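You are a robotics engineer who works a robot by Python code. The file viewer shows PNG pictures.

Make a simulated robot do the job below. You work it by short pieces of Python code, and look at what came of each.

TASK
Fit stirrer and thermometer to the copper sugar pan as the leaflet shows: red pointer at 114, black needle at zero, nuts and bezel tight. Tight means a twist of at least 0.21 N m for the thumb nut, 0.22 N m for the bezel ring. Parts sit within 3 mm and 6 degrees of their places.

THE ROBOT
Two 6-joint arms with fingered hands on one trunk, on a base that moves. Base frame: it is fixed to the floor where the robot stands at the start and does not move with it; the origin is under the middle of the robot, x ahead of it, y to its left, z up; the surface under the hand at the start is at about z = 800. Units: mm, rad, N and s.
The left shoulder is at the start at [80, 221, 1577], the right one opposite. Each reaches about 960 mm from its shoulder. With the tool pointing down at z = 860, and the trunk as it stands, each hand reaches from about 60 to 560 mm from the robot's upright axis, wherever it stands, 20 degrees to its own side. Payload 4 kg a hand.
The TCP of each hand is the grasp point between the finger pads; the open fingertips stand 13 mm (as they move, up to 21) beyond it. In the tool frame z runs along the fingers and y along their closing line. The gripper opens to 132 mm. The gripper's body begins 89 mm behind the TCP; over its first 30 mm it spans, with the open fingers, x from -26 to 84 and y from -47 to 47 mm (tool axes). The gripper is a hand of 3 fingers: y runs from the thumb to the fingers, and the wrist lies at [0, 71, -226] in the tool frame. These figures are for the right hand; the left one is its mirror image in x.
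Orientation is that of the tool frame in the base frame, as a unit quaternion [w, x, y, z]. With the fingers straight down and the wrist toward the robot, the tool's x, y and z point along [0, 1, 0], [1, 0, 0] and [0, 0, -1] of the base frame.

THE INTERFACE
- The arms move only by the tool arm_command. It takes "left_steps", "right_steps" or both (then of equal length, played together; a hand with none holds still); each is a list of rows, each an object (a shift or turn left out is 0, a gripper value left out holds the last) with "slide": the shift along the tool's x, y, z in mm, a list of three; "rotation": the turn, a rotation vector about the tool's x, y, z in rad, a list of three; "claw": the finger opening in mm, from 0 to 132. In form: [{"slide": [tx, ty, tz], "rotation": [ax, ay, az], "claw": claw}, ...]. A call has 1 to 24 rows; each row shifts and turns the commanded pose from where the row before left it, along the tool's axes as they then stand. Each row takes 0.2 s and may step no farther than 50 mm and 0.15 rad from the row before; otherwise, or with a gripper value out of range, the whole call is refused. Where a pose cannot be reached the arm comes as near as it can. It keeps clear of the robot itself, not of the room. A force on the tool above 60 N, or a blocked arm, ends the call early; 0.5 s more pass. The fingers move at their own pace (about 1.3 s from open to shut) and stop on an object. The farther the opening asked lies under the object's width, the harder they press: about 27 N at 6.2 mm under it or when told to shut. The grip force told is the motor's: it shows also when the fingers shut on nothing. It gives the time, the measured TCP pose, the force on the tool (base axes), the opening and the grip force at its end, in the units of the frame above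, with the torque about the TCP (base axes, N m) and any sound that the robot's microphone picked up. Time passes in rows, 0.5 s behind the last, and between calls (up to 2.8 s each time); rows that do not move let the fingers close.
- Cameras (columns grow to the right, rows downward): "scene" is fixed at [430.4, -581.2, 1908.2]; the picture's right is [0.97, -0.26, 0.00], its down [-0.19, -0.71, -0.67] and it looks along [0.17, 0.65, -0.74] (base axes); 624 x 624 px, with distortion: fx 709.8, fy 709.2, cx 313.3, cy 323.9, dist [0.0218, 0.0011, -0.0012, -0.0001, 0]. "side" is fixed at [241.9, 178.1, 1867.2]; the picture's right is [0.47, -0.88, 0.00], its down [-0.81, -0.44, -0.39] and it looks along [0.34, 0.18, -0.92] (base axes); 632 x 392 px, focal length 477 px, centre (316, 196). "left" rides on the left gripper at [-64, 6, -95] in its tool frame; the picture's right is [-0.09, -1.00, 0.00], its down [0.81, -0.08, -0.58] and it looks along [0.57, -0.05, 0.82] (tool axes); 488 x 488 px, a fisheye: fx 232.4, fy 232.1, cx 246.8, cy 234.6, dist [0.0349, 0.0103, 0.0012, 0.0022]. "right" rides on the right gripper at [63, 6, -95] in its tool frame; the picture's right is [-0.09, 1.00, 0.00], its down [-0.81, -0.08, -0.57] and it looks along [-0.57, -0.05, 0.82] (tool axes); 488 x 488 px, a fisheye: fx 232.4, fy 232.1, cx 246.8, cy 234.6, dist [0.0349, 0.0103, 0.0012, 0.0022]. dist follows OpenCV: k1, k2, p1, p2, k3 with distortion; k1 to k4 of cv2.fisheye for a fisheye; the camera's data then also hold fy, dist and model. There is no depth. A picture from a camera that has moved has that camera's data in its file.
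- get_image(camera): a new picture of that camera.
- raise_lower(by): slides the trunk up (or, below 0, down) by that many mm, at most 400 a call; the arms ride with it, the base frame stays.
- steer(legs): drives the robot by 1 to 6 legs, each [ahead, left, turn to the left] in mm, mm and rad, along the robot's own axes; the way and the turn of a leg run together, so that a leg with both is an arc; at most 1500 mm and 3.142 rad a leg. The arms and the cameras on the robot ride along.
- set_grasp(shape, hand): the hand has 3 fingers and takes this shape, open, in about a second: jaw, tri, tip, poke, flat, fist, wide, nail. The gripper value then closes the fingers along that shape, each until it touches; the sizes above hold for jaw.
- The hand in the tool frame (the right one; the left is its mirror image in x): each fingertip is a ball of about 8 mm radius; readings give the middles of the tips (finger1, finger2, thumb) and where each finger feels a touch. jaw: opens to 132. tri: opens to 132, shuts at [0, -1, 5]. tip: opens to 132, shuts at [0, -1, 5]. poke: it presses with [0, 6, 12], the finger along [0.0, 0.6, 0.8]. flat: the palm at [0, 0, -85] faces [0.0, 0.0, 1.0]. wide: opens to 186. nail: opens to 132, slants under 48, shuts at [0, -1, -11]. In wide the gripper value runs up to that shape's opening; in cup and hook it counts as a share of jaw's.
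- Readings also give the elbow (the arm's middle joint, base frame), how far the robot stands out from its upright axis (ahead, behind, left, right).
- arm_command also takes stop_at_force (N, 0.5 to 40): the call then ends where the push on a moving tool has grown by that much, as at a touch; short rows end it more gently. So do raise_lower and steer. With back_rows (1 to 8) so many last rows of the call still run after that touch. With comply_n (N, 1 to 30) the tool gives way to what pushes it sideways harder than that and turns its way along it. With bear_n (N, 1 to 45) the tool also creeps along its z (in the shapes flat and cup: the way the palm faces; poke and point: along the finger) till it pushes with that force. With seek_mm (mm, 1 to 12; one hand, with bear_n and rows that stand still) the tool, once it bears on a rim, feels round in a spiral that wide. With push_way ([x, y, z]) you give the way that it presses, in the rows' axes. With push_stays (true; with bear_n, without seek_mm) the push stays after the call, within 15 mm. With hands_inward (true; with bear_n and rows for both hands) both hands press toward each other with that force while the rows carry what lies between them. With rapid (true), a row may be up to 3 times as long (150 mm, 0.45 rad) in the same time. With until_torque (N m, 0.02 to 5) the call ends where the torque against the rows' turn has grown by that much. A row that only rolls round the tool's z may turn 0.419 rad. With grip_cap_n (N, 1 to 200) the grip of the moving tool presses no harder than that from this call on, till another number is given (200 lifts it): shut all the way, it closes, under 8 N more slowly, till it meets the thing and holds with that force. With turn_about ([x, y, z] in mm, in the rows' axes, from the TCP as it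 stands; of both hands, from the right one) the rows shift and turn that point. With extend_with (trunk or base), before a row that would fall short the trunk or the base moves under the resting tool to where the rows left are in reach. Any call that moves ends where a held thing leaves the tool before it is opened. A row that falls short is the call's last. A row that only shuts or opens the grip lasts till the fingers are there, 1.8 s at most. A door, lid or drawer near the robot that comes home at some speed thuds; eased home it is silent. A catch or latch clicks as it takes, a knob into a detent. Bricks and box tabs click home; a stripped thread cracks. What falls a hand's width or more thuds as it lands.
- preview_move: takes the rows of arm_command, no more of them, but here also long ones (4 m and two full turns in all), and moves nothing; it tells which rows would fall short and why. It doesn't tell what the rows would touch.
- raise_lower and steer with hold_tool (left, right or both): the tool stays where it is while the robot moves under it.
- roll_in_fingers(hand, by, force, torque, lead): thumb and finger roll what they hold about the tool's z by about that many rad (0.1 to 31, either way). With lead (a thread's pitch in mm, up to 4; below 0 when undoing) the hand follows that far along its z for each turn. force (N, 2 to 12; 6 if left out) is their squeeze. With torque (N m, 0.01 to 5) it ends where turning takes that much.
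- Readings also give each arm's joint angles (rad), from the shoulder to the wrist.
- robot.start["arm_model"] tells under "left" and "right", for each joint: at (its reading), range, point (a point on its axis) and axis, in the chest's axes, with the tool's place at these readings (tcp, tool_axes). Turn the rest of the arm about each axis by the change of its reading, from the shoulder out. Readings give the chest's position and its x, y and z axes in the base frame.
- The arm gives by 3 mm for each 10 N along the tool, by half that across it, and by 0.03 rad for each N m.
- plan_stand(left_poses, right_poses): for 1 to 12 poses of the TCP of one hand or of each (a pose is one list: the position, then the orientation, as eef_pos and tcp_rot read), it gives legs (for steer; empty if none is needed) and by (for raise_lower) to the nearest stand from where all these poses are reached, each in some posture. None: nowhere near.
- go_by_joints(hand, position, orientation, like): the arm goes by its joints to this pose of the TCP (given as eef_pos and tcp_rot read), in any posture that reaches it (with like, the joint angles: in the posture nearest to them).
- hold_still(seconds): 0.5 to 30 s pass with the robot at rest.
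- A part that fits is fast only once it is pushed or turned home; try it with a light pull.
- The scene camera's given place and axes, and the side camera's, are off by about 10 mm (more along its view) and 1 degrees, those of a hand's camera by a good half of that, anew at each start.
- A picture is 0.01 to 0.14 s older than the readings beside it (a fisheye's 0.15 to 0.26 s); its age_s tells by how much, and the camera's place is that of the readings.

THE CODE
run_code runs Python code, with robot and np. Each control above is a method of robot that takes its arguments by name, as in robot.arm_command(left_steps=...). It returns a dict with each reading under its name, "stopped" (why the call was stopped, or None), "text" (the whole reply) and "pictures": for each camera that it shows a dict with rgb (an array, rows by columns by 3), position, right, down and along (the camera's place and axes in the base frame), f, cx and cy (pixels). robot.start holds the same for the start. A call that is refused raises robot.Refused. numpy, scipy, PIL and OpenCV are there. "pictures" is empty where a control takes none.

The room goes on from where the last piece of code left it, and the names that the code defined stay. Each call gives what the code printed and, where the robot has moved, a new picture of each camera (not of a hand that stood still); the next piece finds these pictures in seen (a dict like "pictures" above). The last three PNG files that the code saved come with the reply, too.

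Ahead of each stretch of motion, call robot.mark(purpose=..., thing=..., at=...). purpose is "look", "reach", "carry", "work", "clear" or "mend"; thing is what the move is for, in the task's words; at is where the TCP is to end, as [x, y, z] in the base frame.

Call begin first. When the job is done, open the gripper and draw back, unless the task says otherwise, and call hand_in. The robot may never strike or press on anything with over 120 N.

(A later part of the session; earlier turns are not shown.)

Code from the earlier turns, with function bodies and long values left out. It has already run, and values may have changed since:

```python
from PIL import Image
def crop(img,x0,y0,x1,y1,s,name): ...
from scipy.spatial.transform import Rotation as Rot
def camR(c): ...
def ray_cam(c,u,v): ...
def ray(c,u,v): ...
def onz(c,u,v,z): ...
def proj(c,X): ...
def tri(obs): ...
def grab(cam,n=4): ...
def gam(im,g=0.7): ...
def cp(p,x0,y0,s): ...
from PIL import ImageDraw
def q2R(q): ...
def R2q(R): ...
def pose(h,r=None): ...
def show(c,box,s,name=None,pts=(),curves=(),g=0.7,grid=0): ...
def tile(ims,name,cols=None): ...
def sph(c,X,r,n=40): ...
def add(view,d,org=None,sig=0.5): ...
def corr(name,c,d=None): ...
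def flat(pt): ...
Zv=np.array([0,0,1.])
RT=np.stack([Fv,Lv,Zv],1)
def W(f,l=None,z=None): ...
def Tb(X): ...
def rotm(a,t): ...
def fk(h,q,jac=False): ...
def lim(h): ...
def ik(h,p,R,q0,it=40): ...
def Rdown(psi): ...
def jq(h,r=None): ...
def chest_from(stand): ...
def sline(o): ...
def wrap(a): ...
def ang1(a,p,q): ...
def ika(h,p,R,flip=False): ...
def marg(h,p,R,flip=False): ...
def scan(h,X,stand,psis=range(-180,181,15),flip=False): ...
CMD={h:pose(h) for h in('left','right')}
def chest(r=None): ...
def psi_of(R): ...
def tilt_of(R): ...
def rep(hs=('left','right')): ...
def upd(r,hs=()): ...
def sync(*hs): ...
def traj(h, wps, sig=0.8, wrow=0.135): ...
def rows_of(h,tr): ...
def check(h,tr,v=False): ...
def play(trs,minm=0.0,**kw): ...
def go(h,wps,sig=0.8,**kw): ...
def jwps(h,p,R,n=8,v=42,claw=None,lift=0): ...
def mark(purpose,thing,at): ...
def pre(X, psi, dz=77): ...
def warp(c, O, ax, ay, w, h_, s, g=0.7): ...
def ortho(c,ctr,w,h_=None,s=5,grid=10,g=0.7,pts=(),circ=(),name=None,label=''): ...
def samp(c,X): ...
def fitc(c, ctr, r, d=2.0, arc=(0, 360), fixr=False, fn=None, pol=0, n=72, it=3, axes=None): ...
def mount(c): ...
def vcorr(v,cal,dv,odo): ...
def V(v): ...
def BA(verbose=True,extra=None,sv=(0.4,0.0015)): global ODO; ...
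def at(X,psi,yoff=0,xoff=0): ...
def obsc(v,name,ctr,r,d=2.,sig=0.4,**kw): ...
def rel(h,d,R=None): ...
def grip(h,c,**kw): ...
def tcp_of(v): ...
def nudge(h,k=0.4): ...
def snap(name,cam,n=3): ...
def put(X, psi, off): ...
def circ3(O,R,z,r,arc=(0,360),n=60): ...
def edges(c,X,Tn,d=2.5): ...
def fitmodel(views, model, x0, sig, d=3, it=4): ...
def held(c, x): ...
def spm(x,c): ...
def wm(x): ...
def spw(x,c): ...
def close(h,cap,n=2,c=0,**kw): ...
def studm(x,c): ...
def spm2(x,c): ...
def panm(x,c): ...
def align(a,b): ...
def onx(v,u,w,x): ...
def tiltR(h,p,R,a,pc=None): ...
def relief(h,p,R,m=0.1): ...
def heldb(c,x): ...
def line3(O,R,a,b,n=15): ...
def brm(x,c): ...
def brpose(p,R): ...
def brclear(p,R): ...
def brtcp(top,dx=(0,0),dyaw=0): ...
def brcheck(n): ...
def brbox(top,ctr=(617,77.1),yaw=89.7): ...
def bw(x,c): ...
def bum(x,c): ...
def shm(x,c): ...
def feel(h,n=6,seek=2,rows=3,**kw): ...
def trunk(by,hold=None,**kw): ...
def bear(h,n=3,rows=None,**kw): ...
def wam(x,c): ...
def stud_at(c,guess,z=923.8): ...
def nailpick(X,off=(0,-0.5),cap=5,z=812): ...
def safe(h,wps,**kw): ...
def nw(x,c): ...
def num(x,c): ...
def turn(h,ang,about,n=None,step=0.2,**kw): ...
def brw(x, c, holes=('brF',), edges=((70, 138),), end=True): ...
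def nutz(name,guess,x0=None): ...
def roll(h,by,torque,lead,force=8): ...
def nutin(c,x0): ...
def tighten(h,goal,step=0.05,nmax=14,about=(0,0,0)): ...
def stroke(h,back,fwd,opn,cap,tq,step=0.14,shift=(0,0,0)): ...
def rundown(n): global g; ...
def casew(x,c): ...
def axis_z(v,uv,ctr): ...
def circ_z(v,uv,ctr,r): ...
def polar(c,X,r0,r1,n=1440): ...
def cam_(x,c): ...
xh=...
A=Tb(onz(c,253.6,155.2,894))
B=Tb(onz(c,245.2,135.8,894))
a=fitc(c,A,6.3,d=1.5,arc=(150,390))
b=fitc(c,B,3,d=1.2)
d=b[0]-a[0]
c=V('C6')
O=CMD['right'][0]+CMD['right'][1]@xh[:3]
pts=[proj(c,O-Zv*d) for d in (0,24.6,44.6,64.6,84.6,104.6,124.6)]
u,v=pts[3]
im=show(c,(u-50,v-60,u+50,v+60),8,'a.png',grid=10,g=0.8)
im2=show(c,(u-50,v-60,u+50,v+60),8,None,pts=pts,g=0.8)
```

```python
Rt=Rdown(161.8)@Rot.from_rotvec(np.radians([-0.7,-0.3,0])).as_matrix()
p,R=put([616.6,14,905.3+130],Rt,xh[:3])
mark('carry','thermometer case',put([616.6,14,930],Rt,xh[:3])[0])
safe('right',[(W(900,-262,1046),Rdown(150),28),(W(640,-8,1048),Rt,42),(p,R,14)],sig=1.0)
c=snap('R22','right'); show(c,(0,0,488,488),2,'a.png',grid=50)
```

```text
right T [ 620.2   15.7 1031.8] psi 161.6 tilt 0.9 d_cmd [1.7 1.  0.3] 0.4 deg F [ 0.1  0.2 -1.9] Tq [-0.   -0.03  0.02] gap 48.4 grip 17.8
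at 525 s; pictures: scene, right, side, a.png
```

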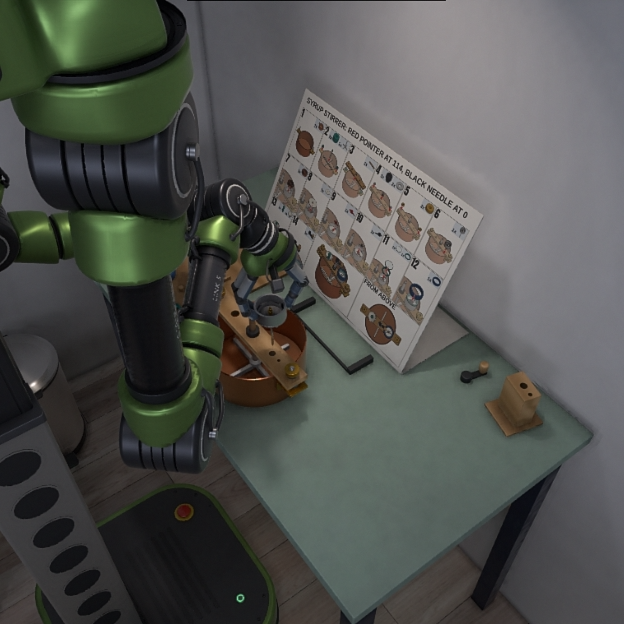

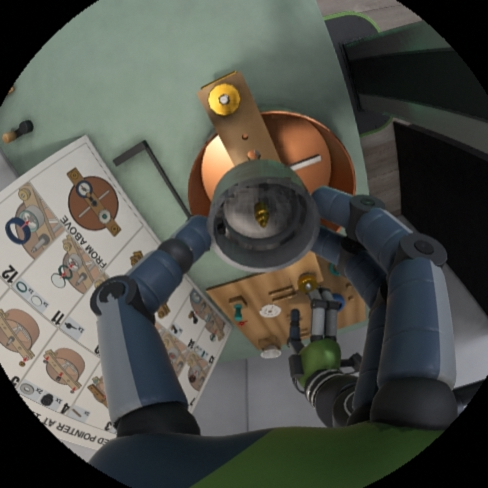

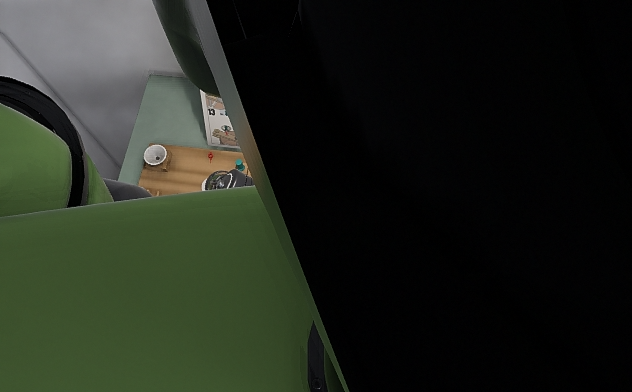

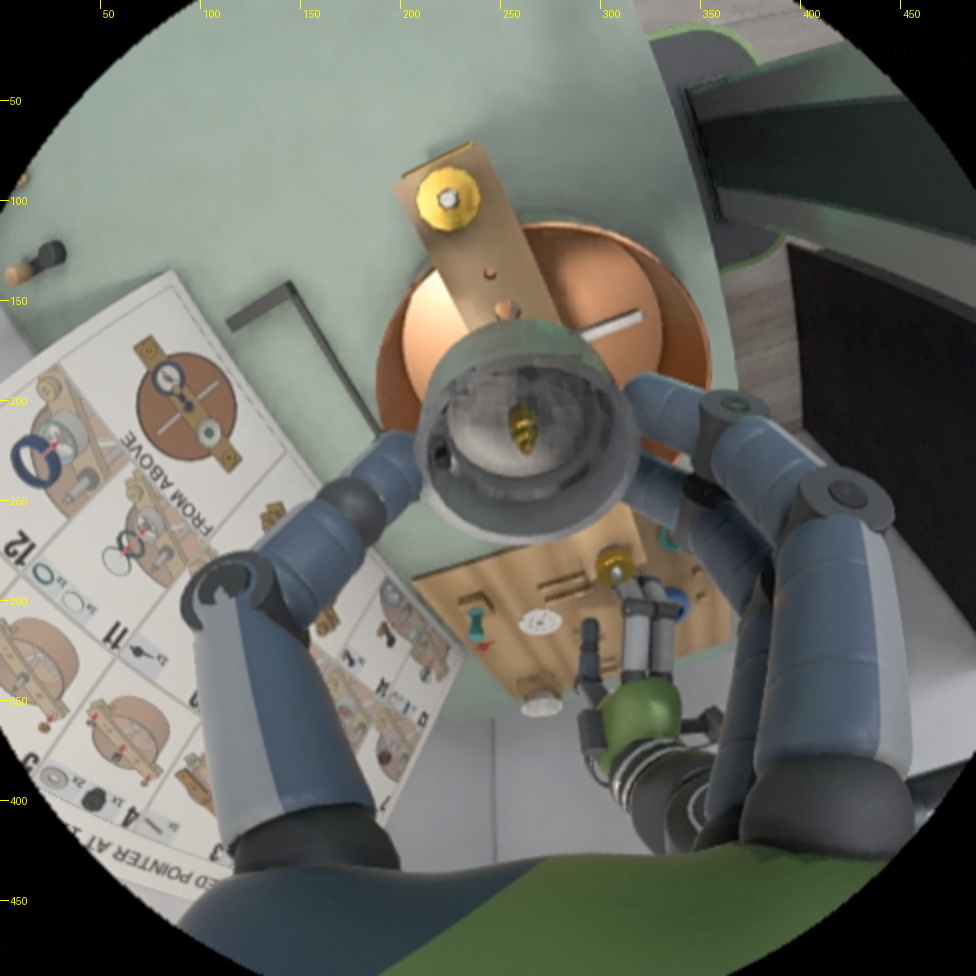

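```python
c=V('R22'); c1=V('R21')
x2,sd,cv=fitmodel([c],cam_,xh,[1,1,1,1.5,1.5],d=2.5); print(x2,sd)
A=Tb(onz(c,253.6,155.2,905.3)); B=Tb(onz(c,245,136.5,905.3))
a=fitc(c,A,6.25,d=1.5,arc=(165,375),fixr=True); b=fitc(c,B,2.9,d=1.2); print(a,b)
s,_=stud_at(c,(616.5,-47)); print(s)
tile([show(c1,(200,120,330,280),6),show(c,(200,120,330,280),6)],'a.png')
ortho(c,(616,-10,905.3),110,s=8,circ=[(a[0][0],a[0][1],a[1]),(b[0][0],b[0][1],b[1])],name='b.png')
cs=snap('C7','scene'); show(cs,(230,280,320,390),9,'c.png',grid=10)
```

```text
[ 1.21  1.91 -2.79  1.84  0.43] [0.09 0.08 0.15 0.33 0.22]
(array([617.06,  14.05, 905.3 ]), 6.25, 0.24916051538015555, np.float64(1.0)) (array([617.46,  -6.75, 905.3 ]), np.float64(2.8681751343035433), 0.14971701112190744, np.float64(1.0))
[619.37 -46.77 923.8 ]
at 525 s; pictures: a.png, b.png, c.png
```

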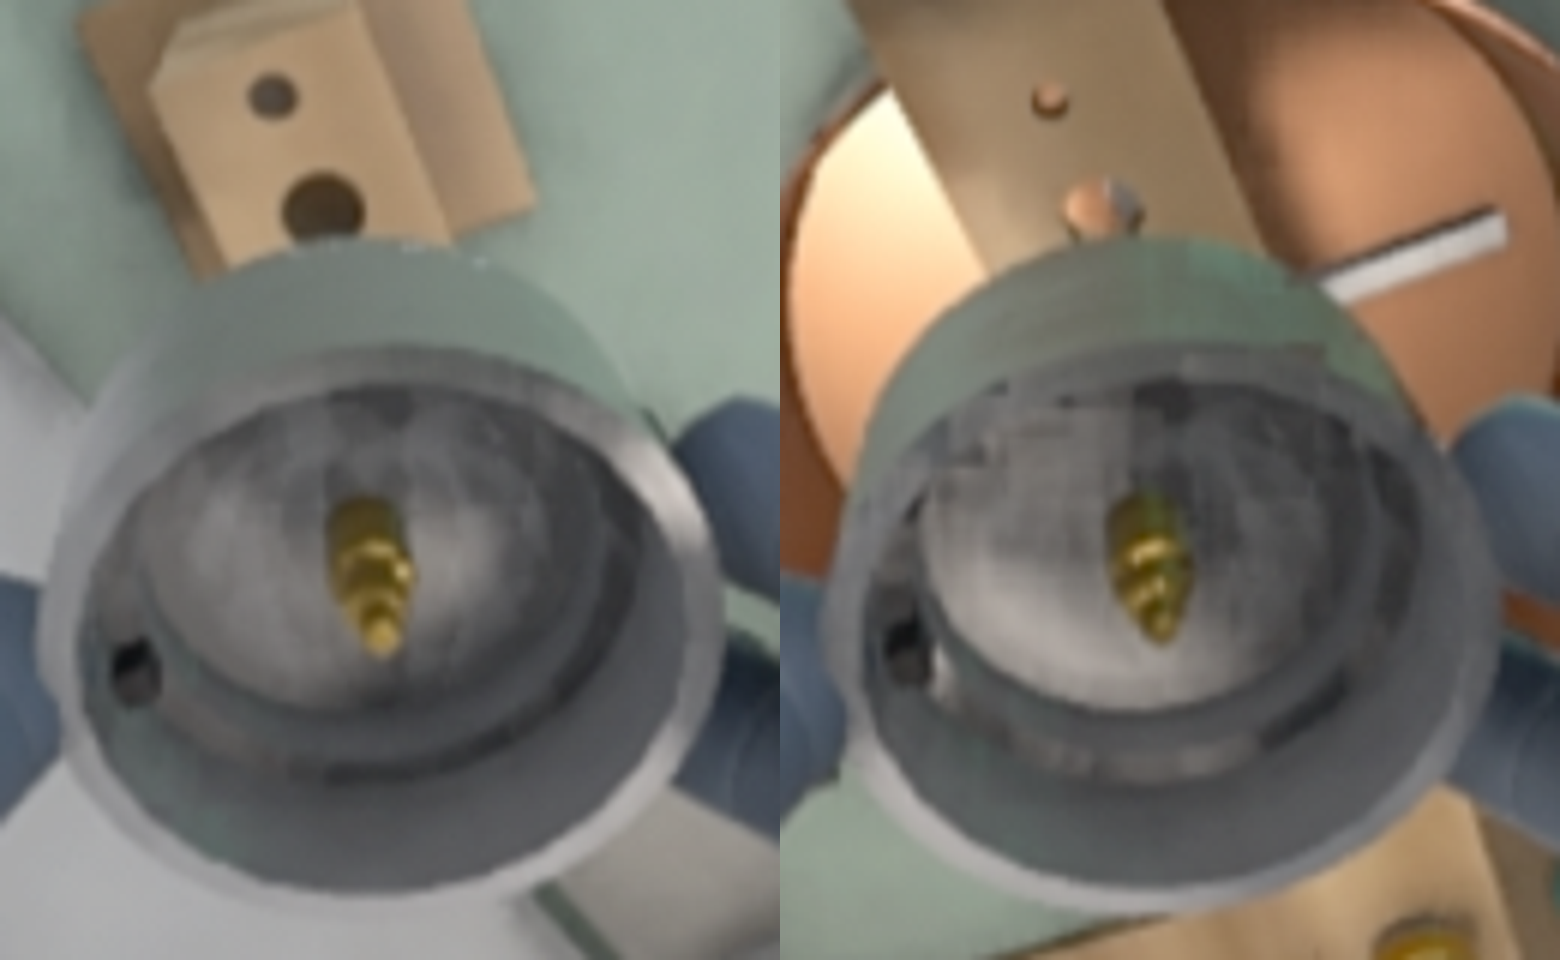

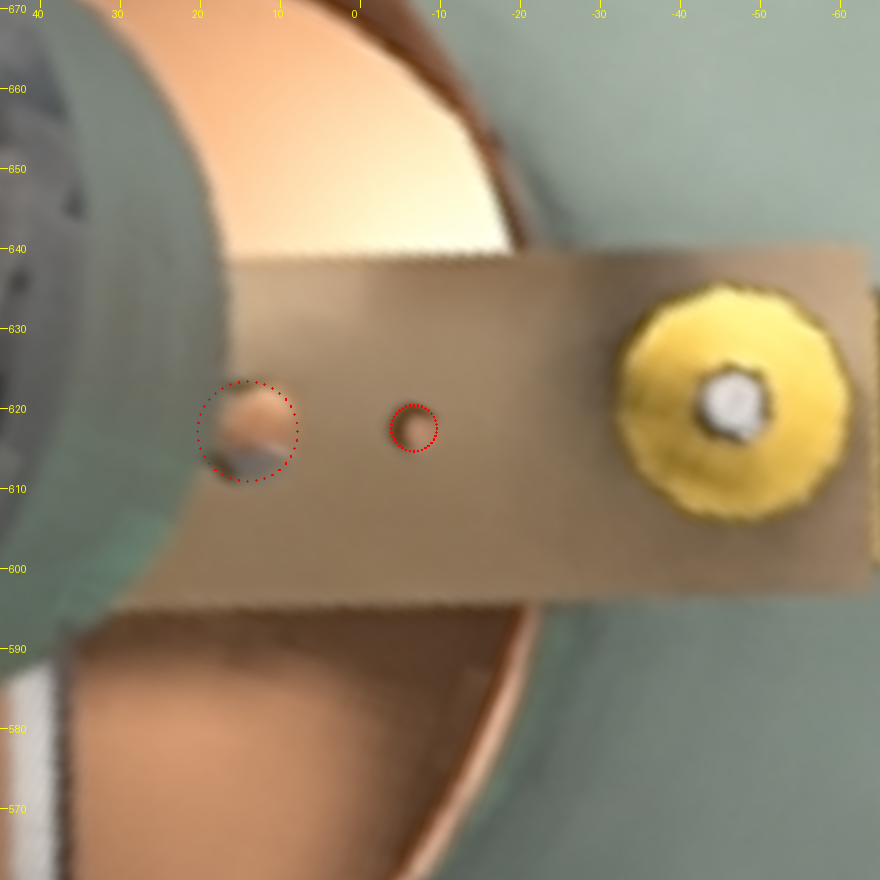

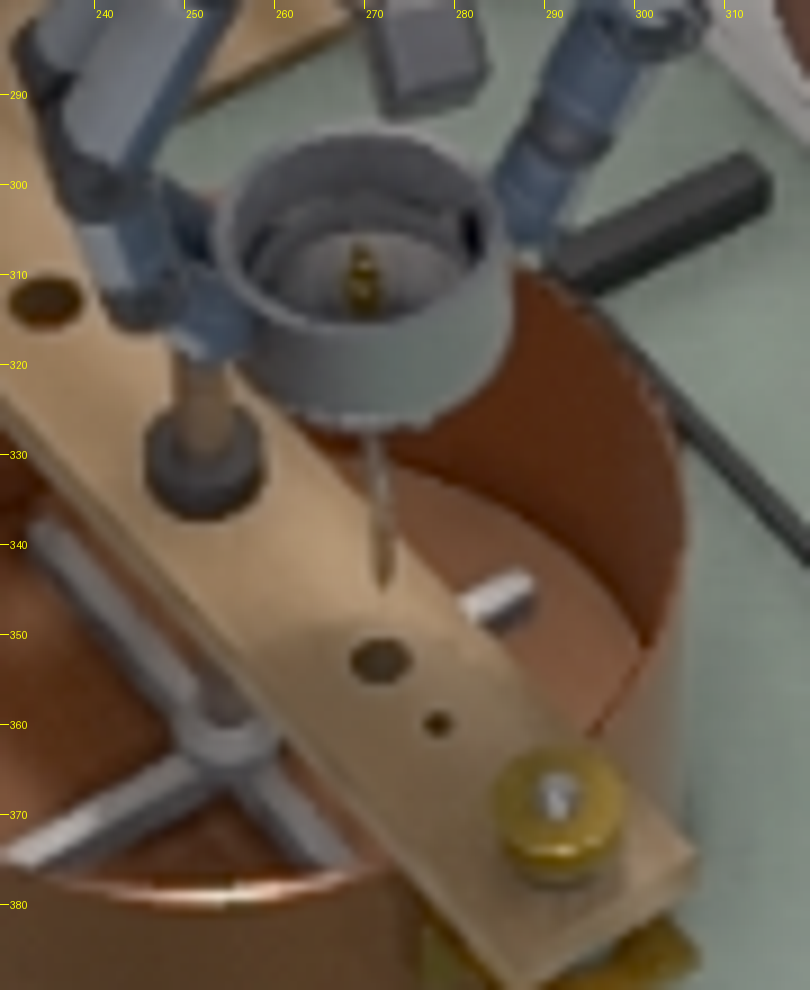

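```python
ims=[]
for v in('R20','R21','R22'):
    c=V(v); x,sd,cv=fitmodel([c],cam_,xh,[1,1,1,1.5,1.5],d=2.5); O,R=held(c,x); print(v,x)
    im=Image.fromarray(warp(c,O+R[:,2]*10,R[:,1],R[:,0],64,64,10,0.6)); d=ImageDraw.Draw(im)
    for a in(-20,-15,-10): 
        t=np.radians(a); d.line([320,320,320-300*np.cos(t),320-300*np.sin(t)],fill='red')
    ims.append(im)
tile(ims,'a.png')
```

```text
R20 [ 1.16  1.62 -3.46  1.3   0.38]
R21 [ 1.31  1.7  -3.76  1.28  0.6 ]
R22 [ 1.21  1.91 -2.79  1.84  0.43]
at 525 s; pictures: a.png
```

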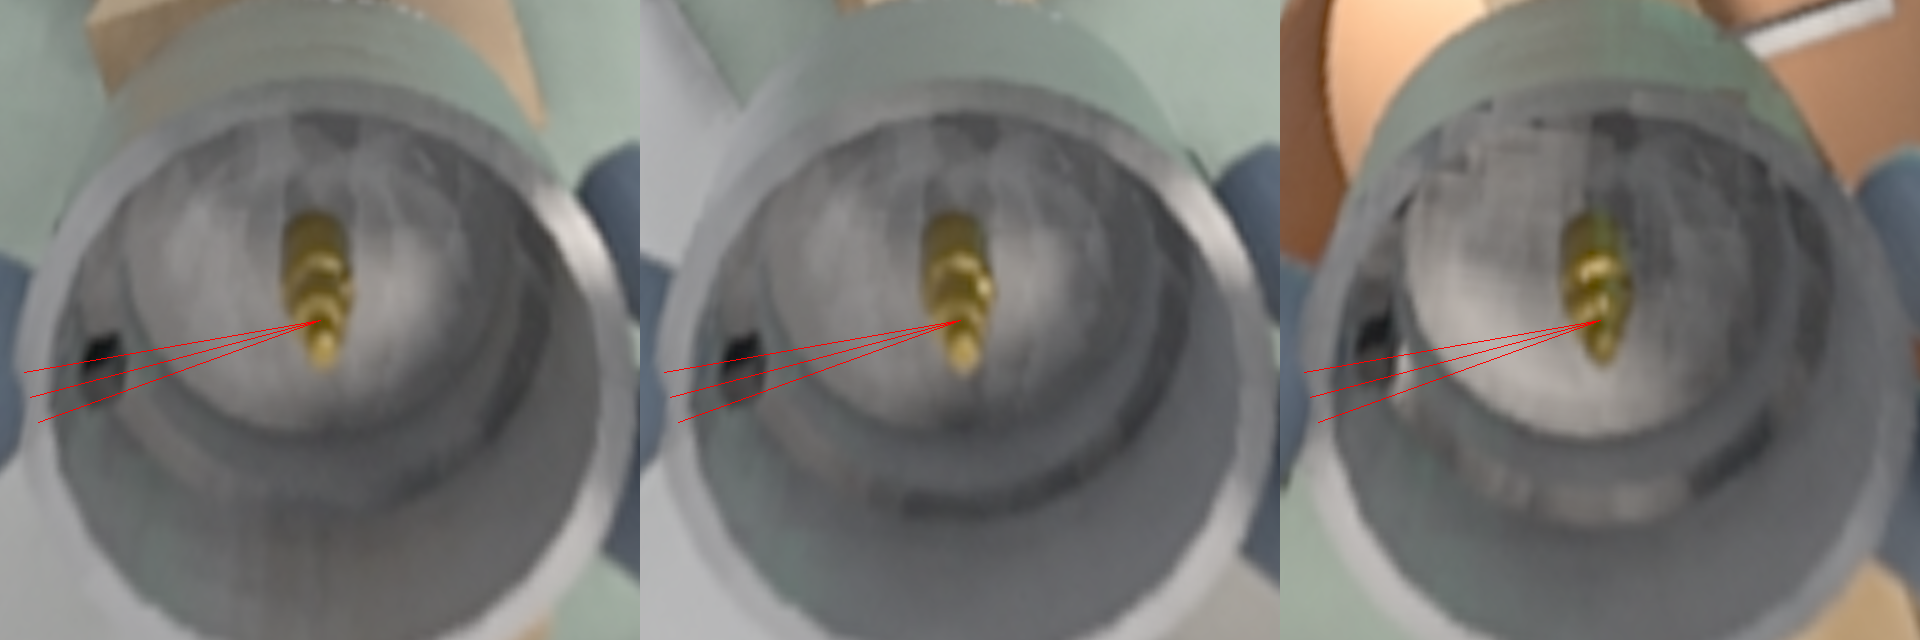

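```python
def keyang(c,x,dep=11.5):
    O,R=held(c,x); a=np.radians(np.arange(-5,35,0.25)); rs=np.linspace(21.8,23.8,5)
    X=O+R[:,2]*dep+(-np.cos(a)[None,:,None]*R[:,1]-np.sin(a)[None,:,None]*R[:,0])*rs[:,None,None]
    g=samp(c,X).mean(2).mean(0); thr=(g.min()+np.median(np.r_[g[:20],g[-20:]]))/2; k=np.where(g<thr+6)[0]
    return np.degrees(a[k[0]]),np.degrees(a[k[-1]]),np.degrees(a[k]).mean()
for v in('R20','R21','R22'):
    c=V(v); x,sd,cv=fitmodel([c],cam_,xh,[1,1,1,1.5,1.5],d=2.5); print(v,keyang(c,x))
xh=x2.copy()
Rt=Rdown(166.3)@Rot.from_rotvec(np.radians([-1.1,-0.3,0])).as_matrix()
p1,_=put([617.0,14.05,1015],Rt,xh[:3]); p2,_=put([617.0,14.05,952],Rt,xh[:3])
safe('right',[(p1,Rt,8)],sig=0.5)
go('right',[(p2,Rt,8)],sig=0.4,stop_at_force=4)
c=snap('R23','right'); cs=snap('C8','scene'); show(cs,(230,300,320,400),9,'c.png',grid=10)
show(c,(140,20,380,300),4,'a.png',grid=20)
```

```text
R20 (np.float64(6.5), np.float64(22.75), np.float64(14.625))
R21 (np.float64(6.75), np.float64(22.75), np.float64(14.75))
R22 (np.float64(0.7500000000000001), np.float64(17.75), np.float64(9.25))
right T [ 620.2   15.9 1013.1] psi 166.0 tilt 1.1 d_cmd [1.1 1.1 0.9] 0.4 deg F [ 1.   0.3 -1.2] Tq [-0.05 -0.04 -0.01] gap 48.4 grip 17.8
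right T [621.7  16.4 949.2] psi 166.0 tilt 1.0 d_cmd [2.6 1.6 0. ] 0.4 deg F [-0.1 -0.9 -1.2] Tq [-0.01  0.01  0.04] gap 48.4 grip 18.4
at 529 s; pictures: scene, right, side, c.png, a.png
```

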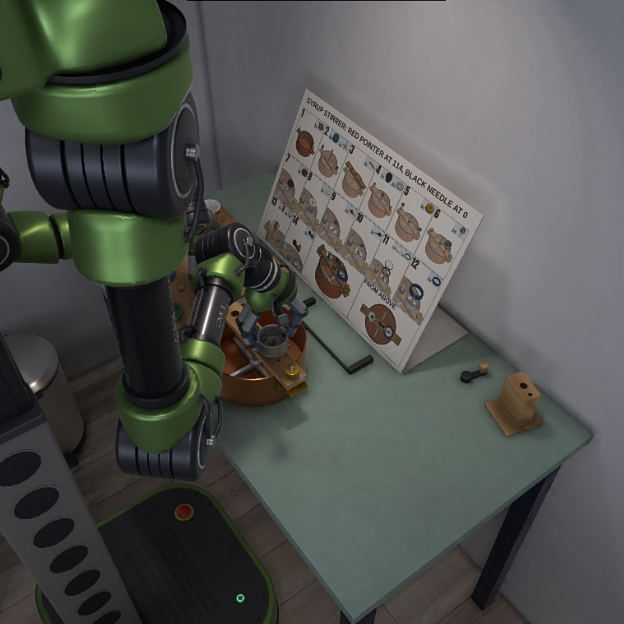

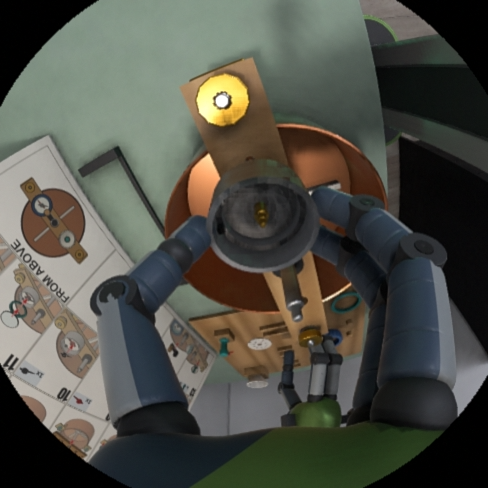

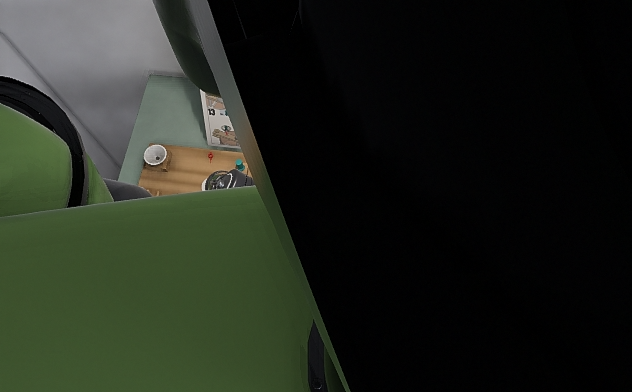

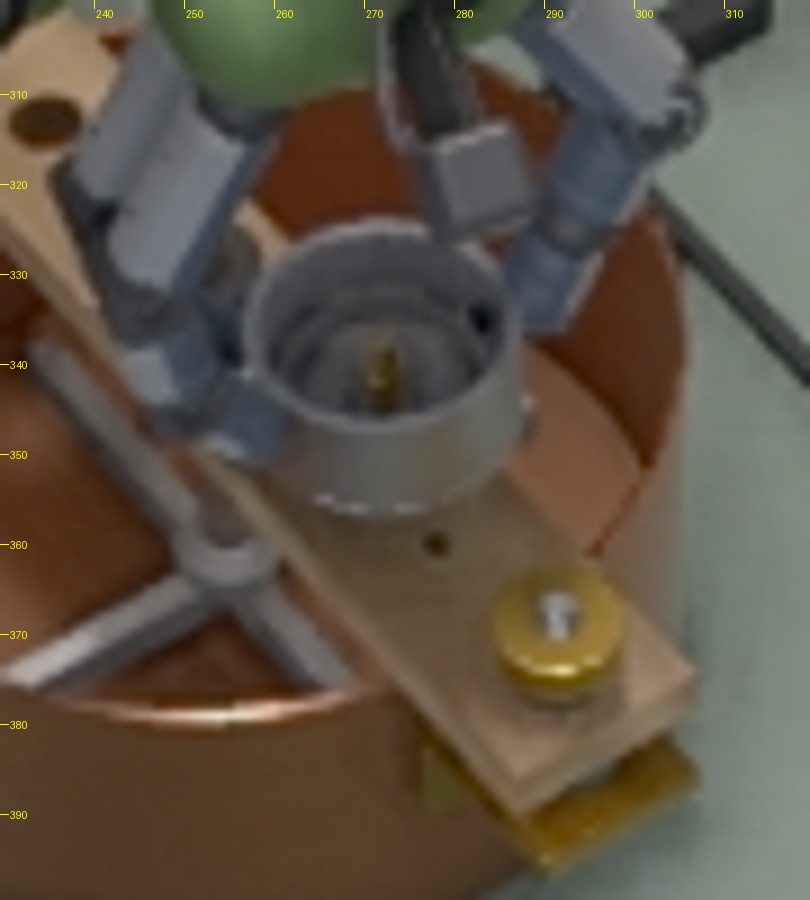

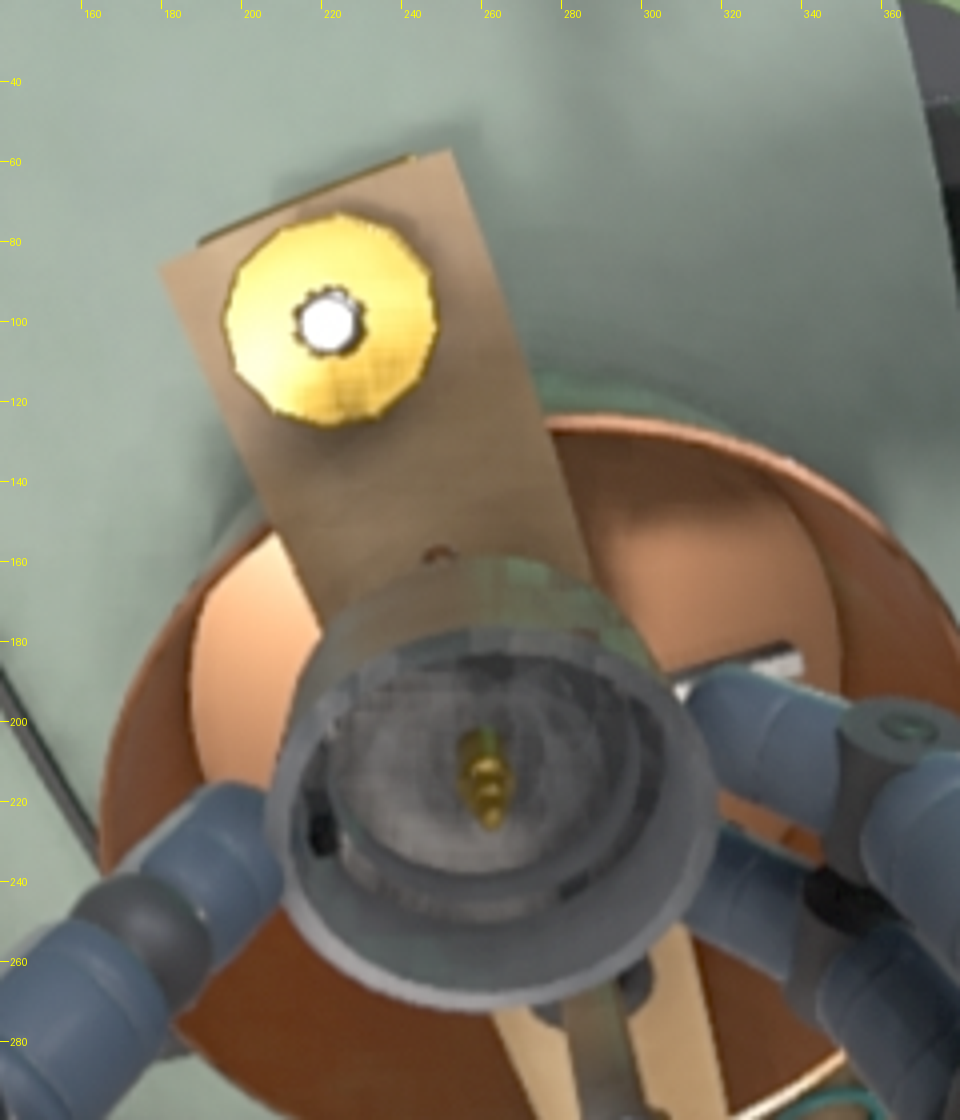

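```python
c=V('R23'); x3,sd,cv=fitmodel([c],cam_,xh,[1,1,1,1.5,1.5],d=2.5); print(x3,sd,keyang(c,x3)); O,R=held(c,x3); print('rim',Tb(O),'boss',Tb(O+R[:,2]*32),'axis',Tb(R[:,2]))
def brr(x,c):
    B=RT@rotm(Zv,np.radians(90+x[3])); O=W(x[0],x[1],x[2])   # thermometer hole
    out=[line3(O,B,(-76,s,0),(-22,s,0),14) for s in(22,-22)]
    out+=[circ3(O-B[:,0]*20.8,B,0,2.9,(110,250),n=36),circ3(O-B[:,0]*61,B,18.5,2.95,n=24)]
    out+=[line3(O,B,(75,-22,0),(130,-22,0),8),line3(O,B,(85,22,0),(130,22,0),8)]
    return out
for v in('R22','R23'):
    c=V(v); m=(lambda x,c:brr(x,c)[:4]) if v=='R22' else brr
    xb,sd,cv2_=fitmodel([c],m,[617.3,14,905.3,0.8],[2,2,1.5,1],d=3); print(v,xb,sd)
show(c,(140,40,380,340),4,'a.png',curves=cv[0]+cv2_[0])
```

```text
[ 1.36  1.5  -3.05  1.41  0.48] [0.1  0.08 0.17 0.33 0.25] (np.float64(-5.0), np.float64(18.25), np.float64(6.625))
rim [617.37  13.81 952.24] boss [617.51  13.67 920.25] axis [ 0. -0. -1.]
R22 [616.8   14.17 905.34   1.6 ] [0.25 0.13 0.83 0.27]
R23 [615.48  13.41 905.8    1.38] [0.07 0.1  0.39 0.06]
at 529 s; pictures: a.png
```

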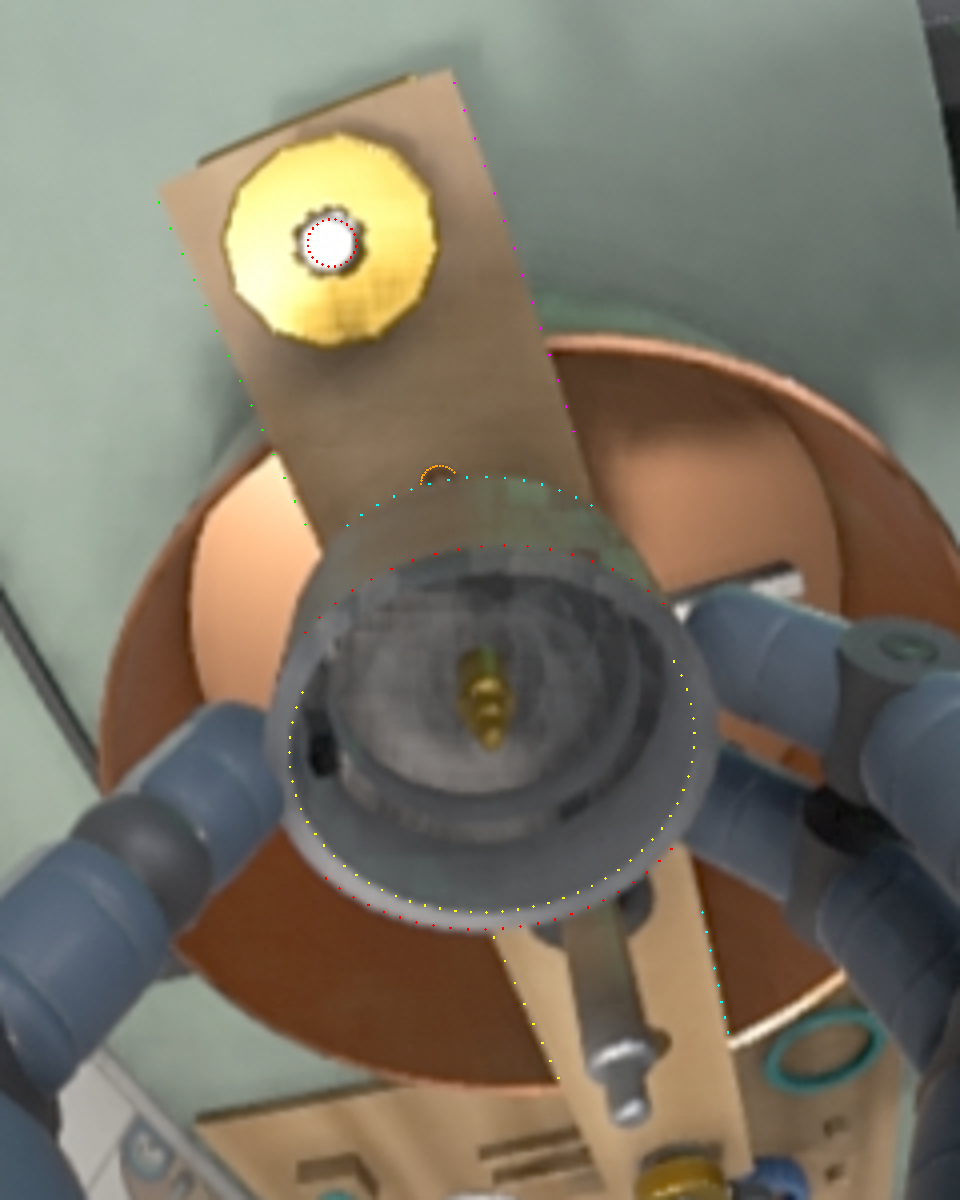

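```python
xh=x3.copy()
Rt=Rdown(168.0)@Rot.from_rotvec(np.radians([-1.1,-0.3,0])).as_matrix()
p1,_=put([615.5,13.45,947],Rt,xh[:3]); p2,_=put([615.5,13.45,928],Rt,xh[:3])
go('right',[(p1,Rt,3),(p2,Rt,2.5)],sig=0.4,stop_at_force=5)
c=snap('R24','right'); x4,sd,cv=fitmodel([c],cam_,xh,[1,1,1,1.5,1.5],d=2.5); print(x4,keyang(c,x4)); O,R=held(c,x4); print('rim',Tb(O))
xb,sd,cv2_=fitmodel([c],lambda x,c:[m for i,m in enumerate(brr(x,c)) if i!=2],[615.5,13.4,905.3,1.3],[2,2,1.5,1],d=3); print(xb,sd)
show(c,(140,20,380,340),3.5,'a.png',curves=cv[0]+cv2_[0]); cs=snap('C9','scene'); show(cs,(230,300,320,400),9,'c.png',grid=10)
```

```text
STOPPED: stopped in row 11 (right hand): the force on the tool changed by as much as was asked; the commanded pose now lies on the row's line, as far along as the tool got
right T [618.9  16.7 929. ] psi 167.7 tilt 1.0 d_cmd [0. 0. 0.] 0.0 deg F [-0.5  0.   0.1] Tq [ 0.01 -0.   -0.02] gap 48.4 grip 18.0
[ 1.34  1.27 -3.26  1.29  0.8 ] (np.float64(-5.0), np.float64(18.75), np.float64(6.875))
rim [617.44  15.62 932.29]
[617.86  14.3  904.91   0.83] [0.06 0.11 0.28 0.05]
at 532 s; pictures: scene, right, side, a.png, c.png
```

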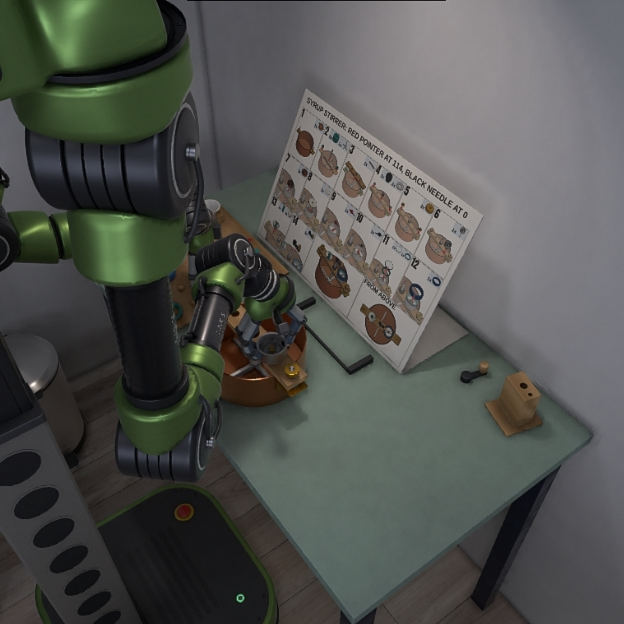

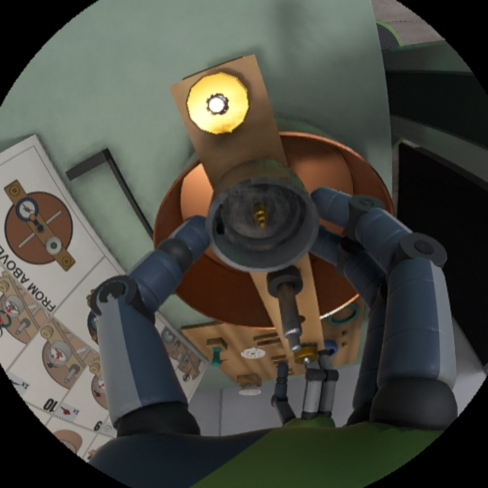

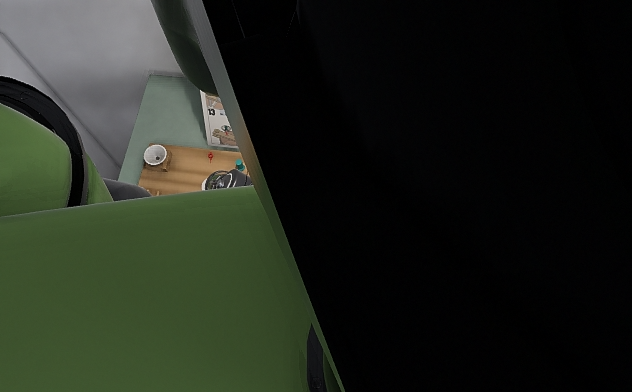

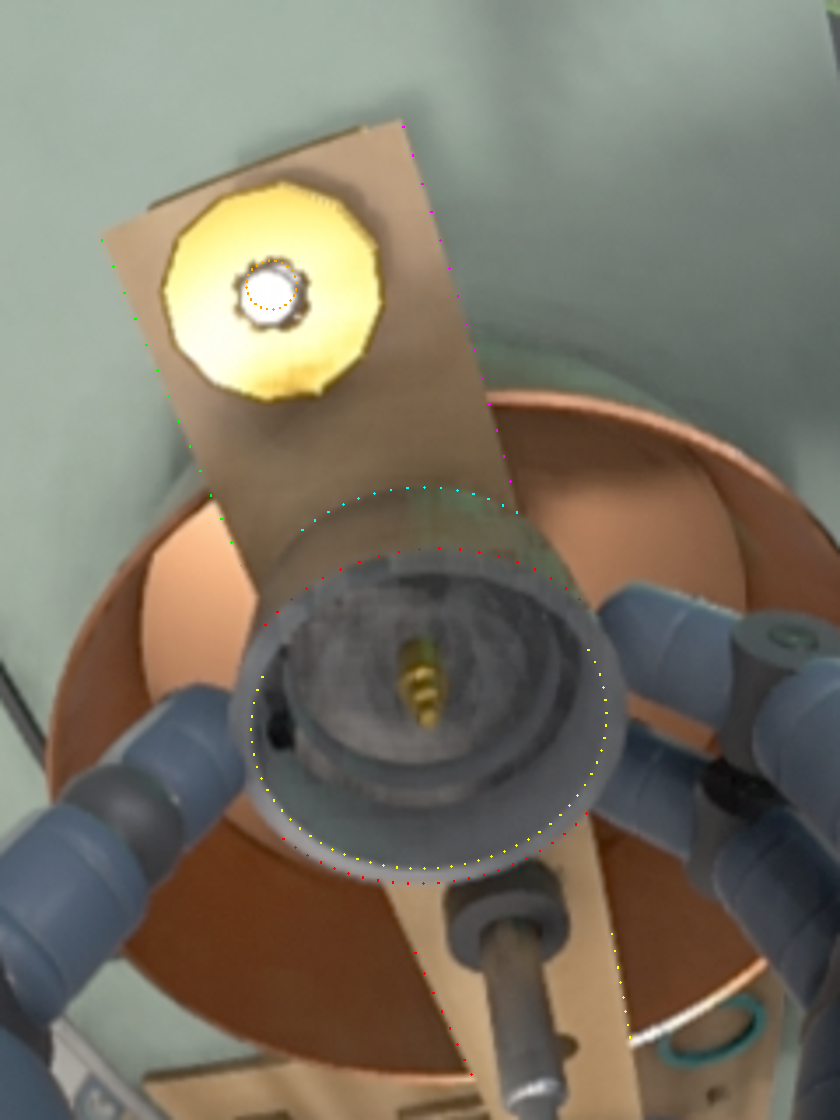

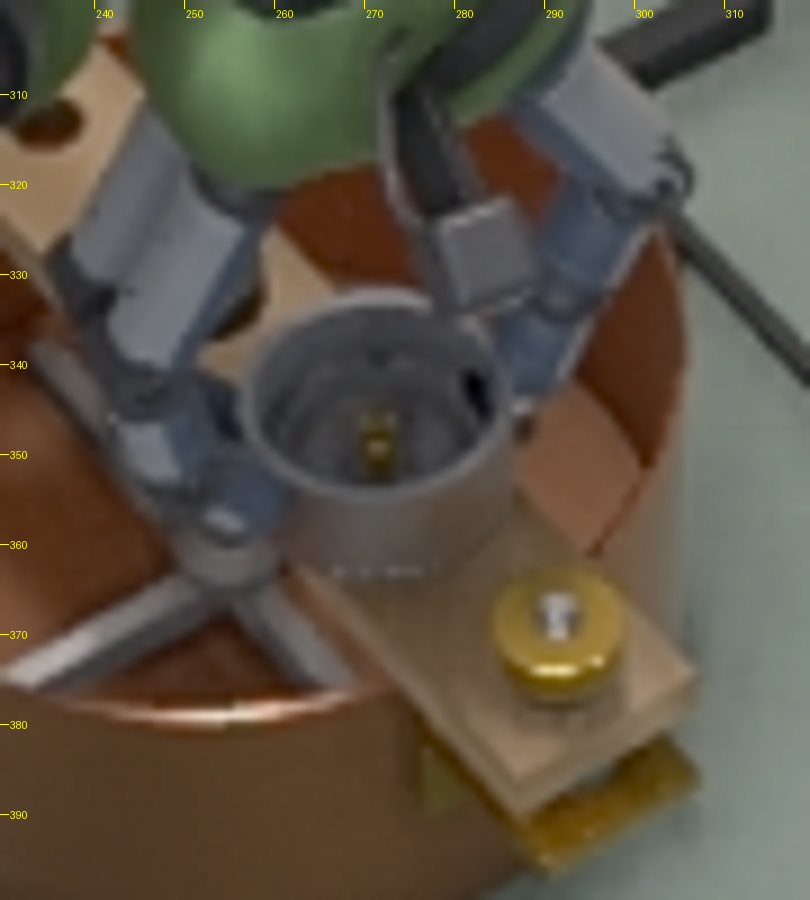

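```python
mark('work','thermometer case',CMD['right'][0]-Zv*3)
r=bear('right',14,[{}]*6); print(r['text'])
c=snap('R25','right'); x4,sd,cv=fitmodel([c],cam_,xh,[1,1,1,1.5,1.5],d=2.5); print(x4,keyang(c,x4)); O,R=held(c,x4); print('rim',Tb(O))
xb,sd,cv2_=fitmodel([c],lambda x,c:[m for i,m in enumerate(brr(x,c)) if i!=2],[617,14,905.3,1.],[2,2,1.5,1],d=3); print(xb,sd)
show(c,(140,20,380,340),3.5,'a.png',curves=cv[0]+cv2_[0]); cs=snap('C10','scene'); show(cs,(230,300,320,400),9,'c.png',grid=10)
```

```text
right T [617.6  16.9 928.7] psi 167.8 tilt 1.1 d_cmd [-1.3  0.2  0. ] 0.4 deg F [-1.1 -0.9 12.7] Tq [-0.04 -0.02  0.  ] gap 48.5 grip 18.4
[[12.6, 31.7, 4.3], [-13.0, 30.6, 5.0], [-0.4, -33.4, 4.6]] [[9.3, 26.9, 4.7], [-9.8, 25.3, 5.2], [-0.2, -26.8, 3.3]] [-0.28, -1.39, 10.87]
clock: 533.0
left_eef_pos: [481.3, 508.4, 880.3]
left_tcp_rot: [0.002, 0.988, -0.157, -0.002]
left_wrist_force: [-0.1, 0.7, 0.1]
left_mean force: [0.0, -0.19, 0.12]
left_wrist_torque: [0.02, 0.01, 0.04]
left_finger_gap: 52.3
left_grip_force: 0.2
left_shape: tip
left_fingertips: [[-11.7, 34.4, 4.9], [12.1, 34.2, 4.9], [0.6, -34.5, 3.6]]
left_joint angles: [-0.096, -0.363, 0.0, 1.789, -0.644, -1.087, -1.958]
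left_elbow: [140.0, 349.8, 1194.3]
right_eef_pos: [566.3, 247.0, 928.7]
right_tcp_rot: [0.005, 0.765, -0.644, -0.008]
right_wrist_force: [-0.7, -1.3, 12.7]
right_mean force: [-0.28, -1.39, 10.87]
right_wrist_torque: [-0.03, -0.03, 0.0]
right_finger_gap: 48.5
right_grip_force: 18.4
right_shape: jaw
right_fingertips: [[12.6, 31.7, 4.3], [-13.0, 30.6, 5.0], [-0.4, -33.4, 4.6]]
right_touch: [[9.3, 26.9, 4.7], [-9.8, 25.3, 5.2], [-0.2, -26.8, 3.3]]
right_joint angles: [-0.815, -0.244, 0.0, 1.843, -0.595, -1.255, -2.03]
right_elbow: [377.6, -82.7, 1184.3]
right joints allow a turn about the tool's z of: [1.222, -0.698]
trunk travel left (down, up): [-810.0, 30.0]
robot x, y, heading: [240.6, 142.5, 0.369]
stands out: [416.0, 290.0, 315.0, 330.0]
chest position: [240.4, 143.0, 1556.2]
chest axes: [[0.9305, 0.3664, 0.0002], [-0.3664, 0.9305, -0.0001], [-0.0002, 0.0001, 1.0]]
[ 1.37  1.24 -4.3   1.47  1.14] (np.float64(-5.0), np.float64(18.5), np.float64(6.75))
rim [617.48  15.58 933.02]
[617.76  14.47 906.     0.84] [0.06 0.11 0.29 0.05]
at 533 s; pictures: scene, side, a.png, c.png
```

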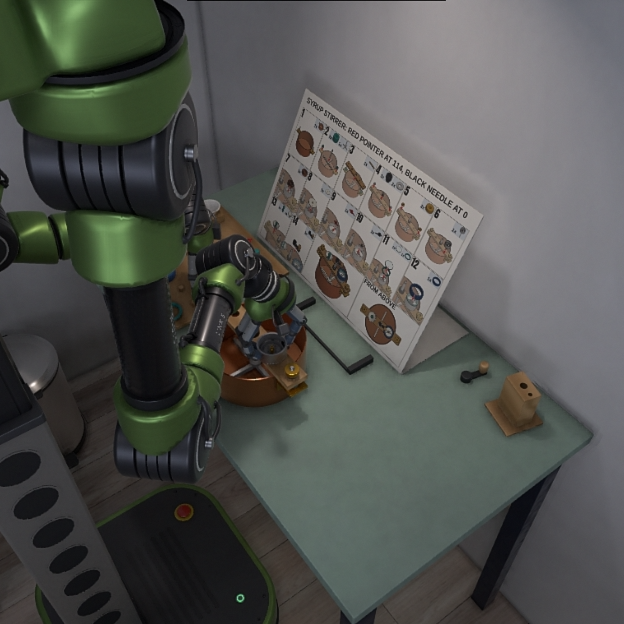

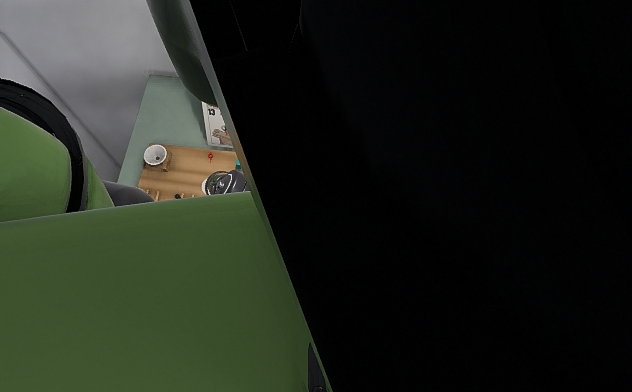

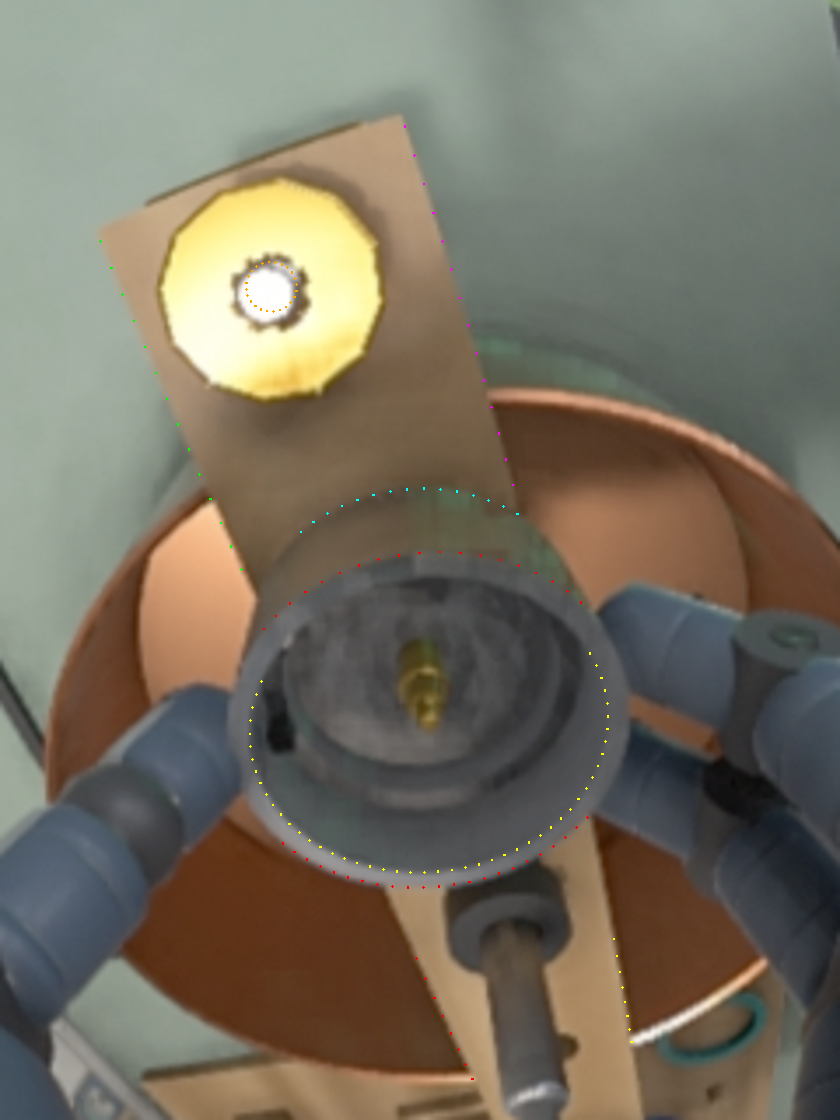

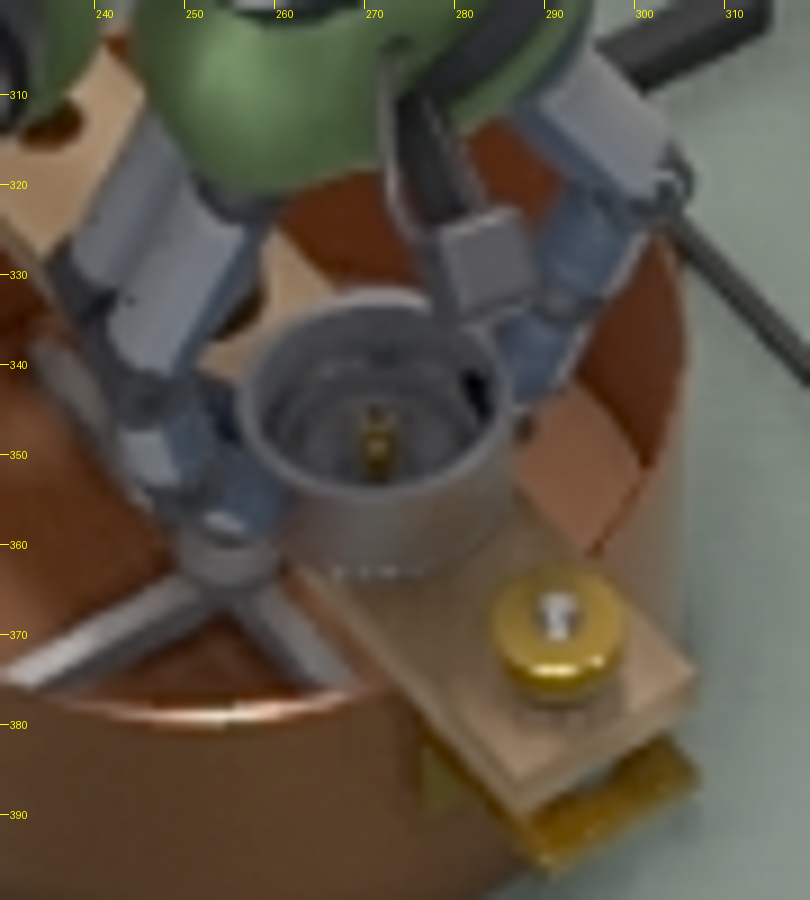

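```python
c=snap('L52','left',4); uv=proj(c,W(617,14,920)); print(uv)
show(c,(0,0,488,488),2,'a.png',pts=[uv])
c7=V('C7'); O,R=held(V('R22'),x2)
def m7(x,c): 
    Oo=W(x[0],x[1],Tb(O)[2]); Rr=RT@np.diag([1,-1,-1.])
    return [circ3(Oo,Rr,0,28.3,(-120,0),n=48),circ3(Oo,Rr,0,24.9,n=48),circ3(Oo,Rr,x[2],x[3],(40,170),n=48)]
x,sd,cv=fitmodel([c7],m7,[617,14,25,28.3],[4,4,3,1.5],d=2); print(x,sd)
show(c7,(240,280,300,350),14,'b.png',curves=cv[0])
c=V('R19'); show(c,(140,60,380,300),4,'c.png')
```

```text
[ 26.25 365.56]
[617.78  13.13  26.41  28.32] [0.23 0.24 1.02 0.66]
at 533 s; pictures: a.png, b.png, c.png
```

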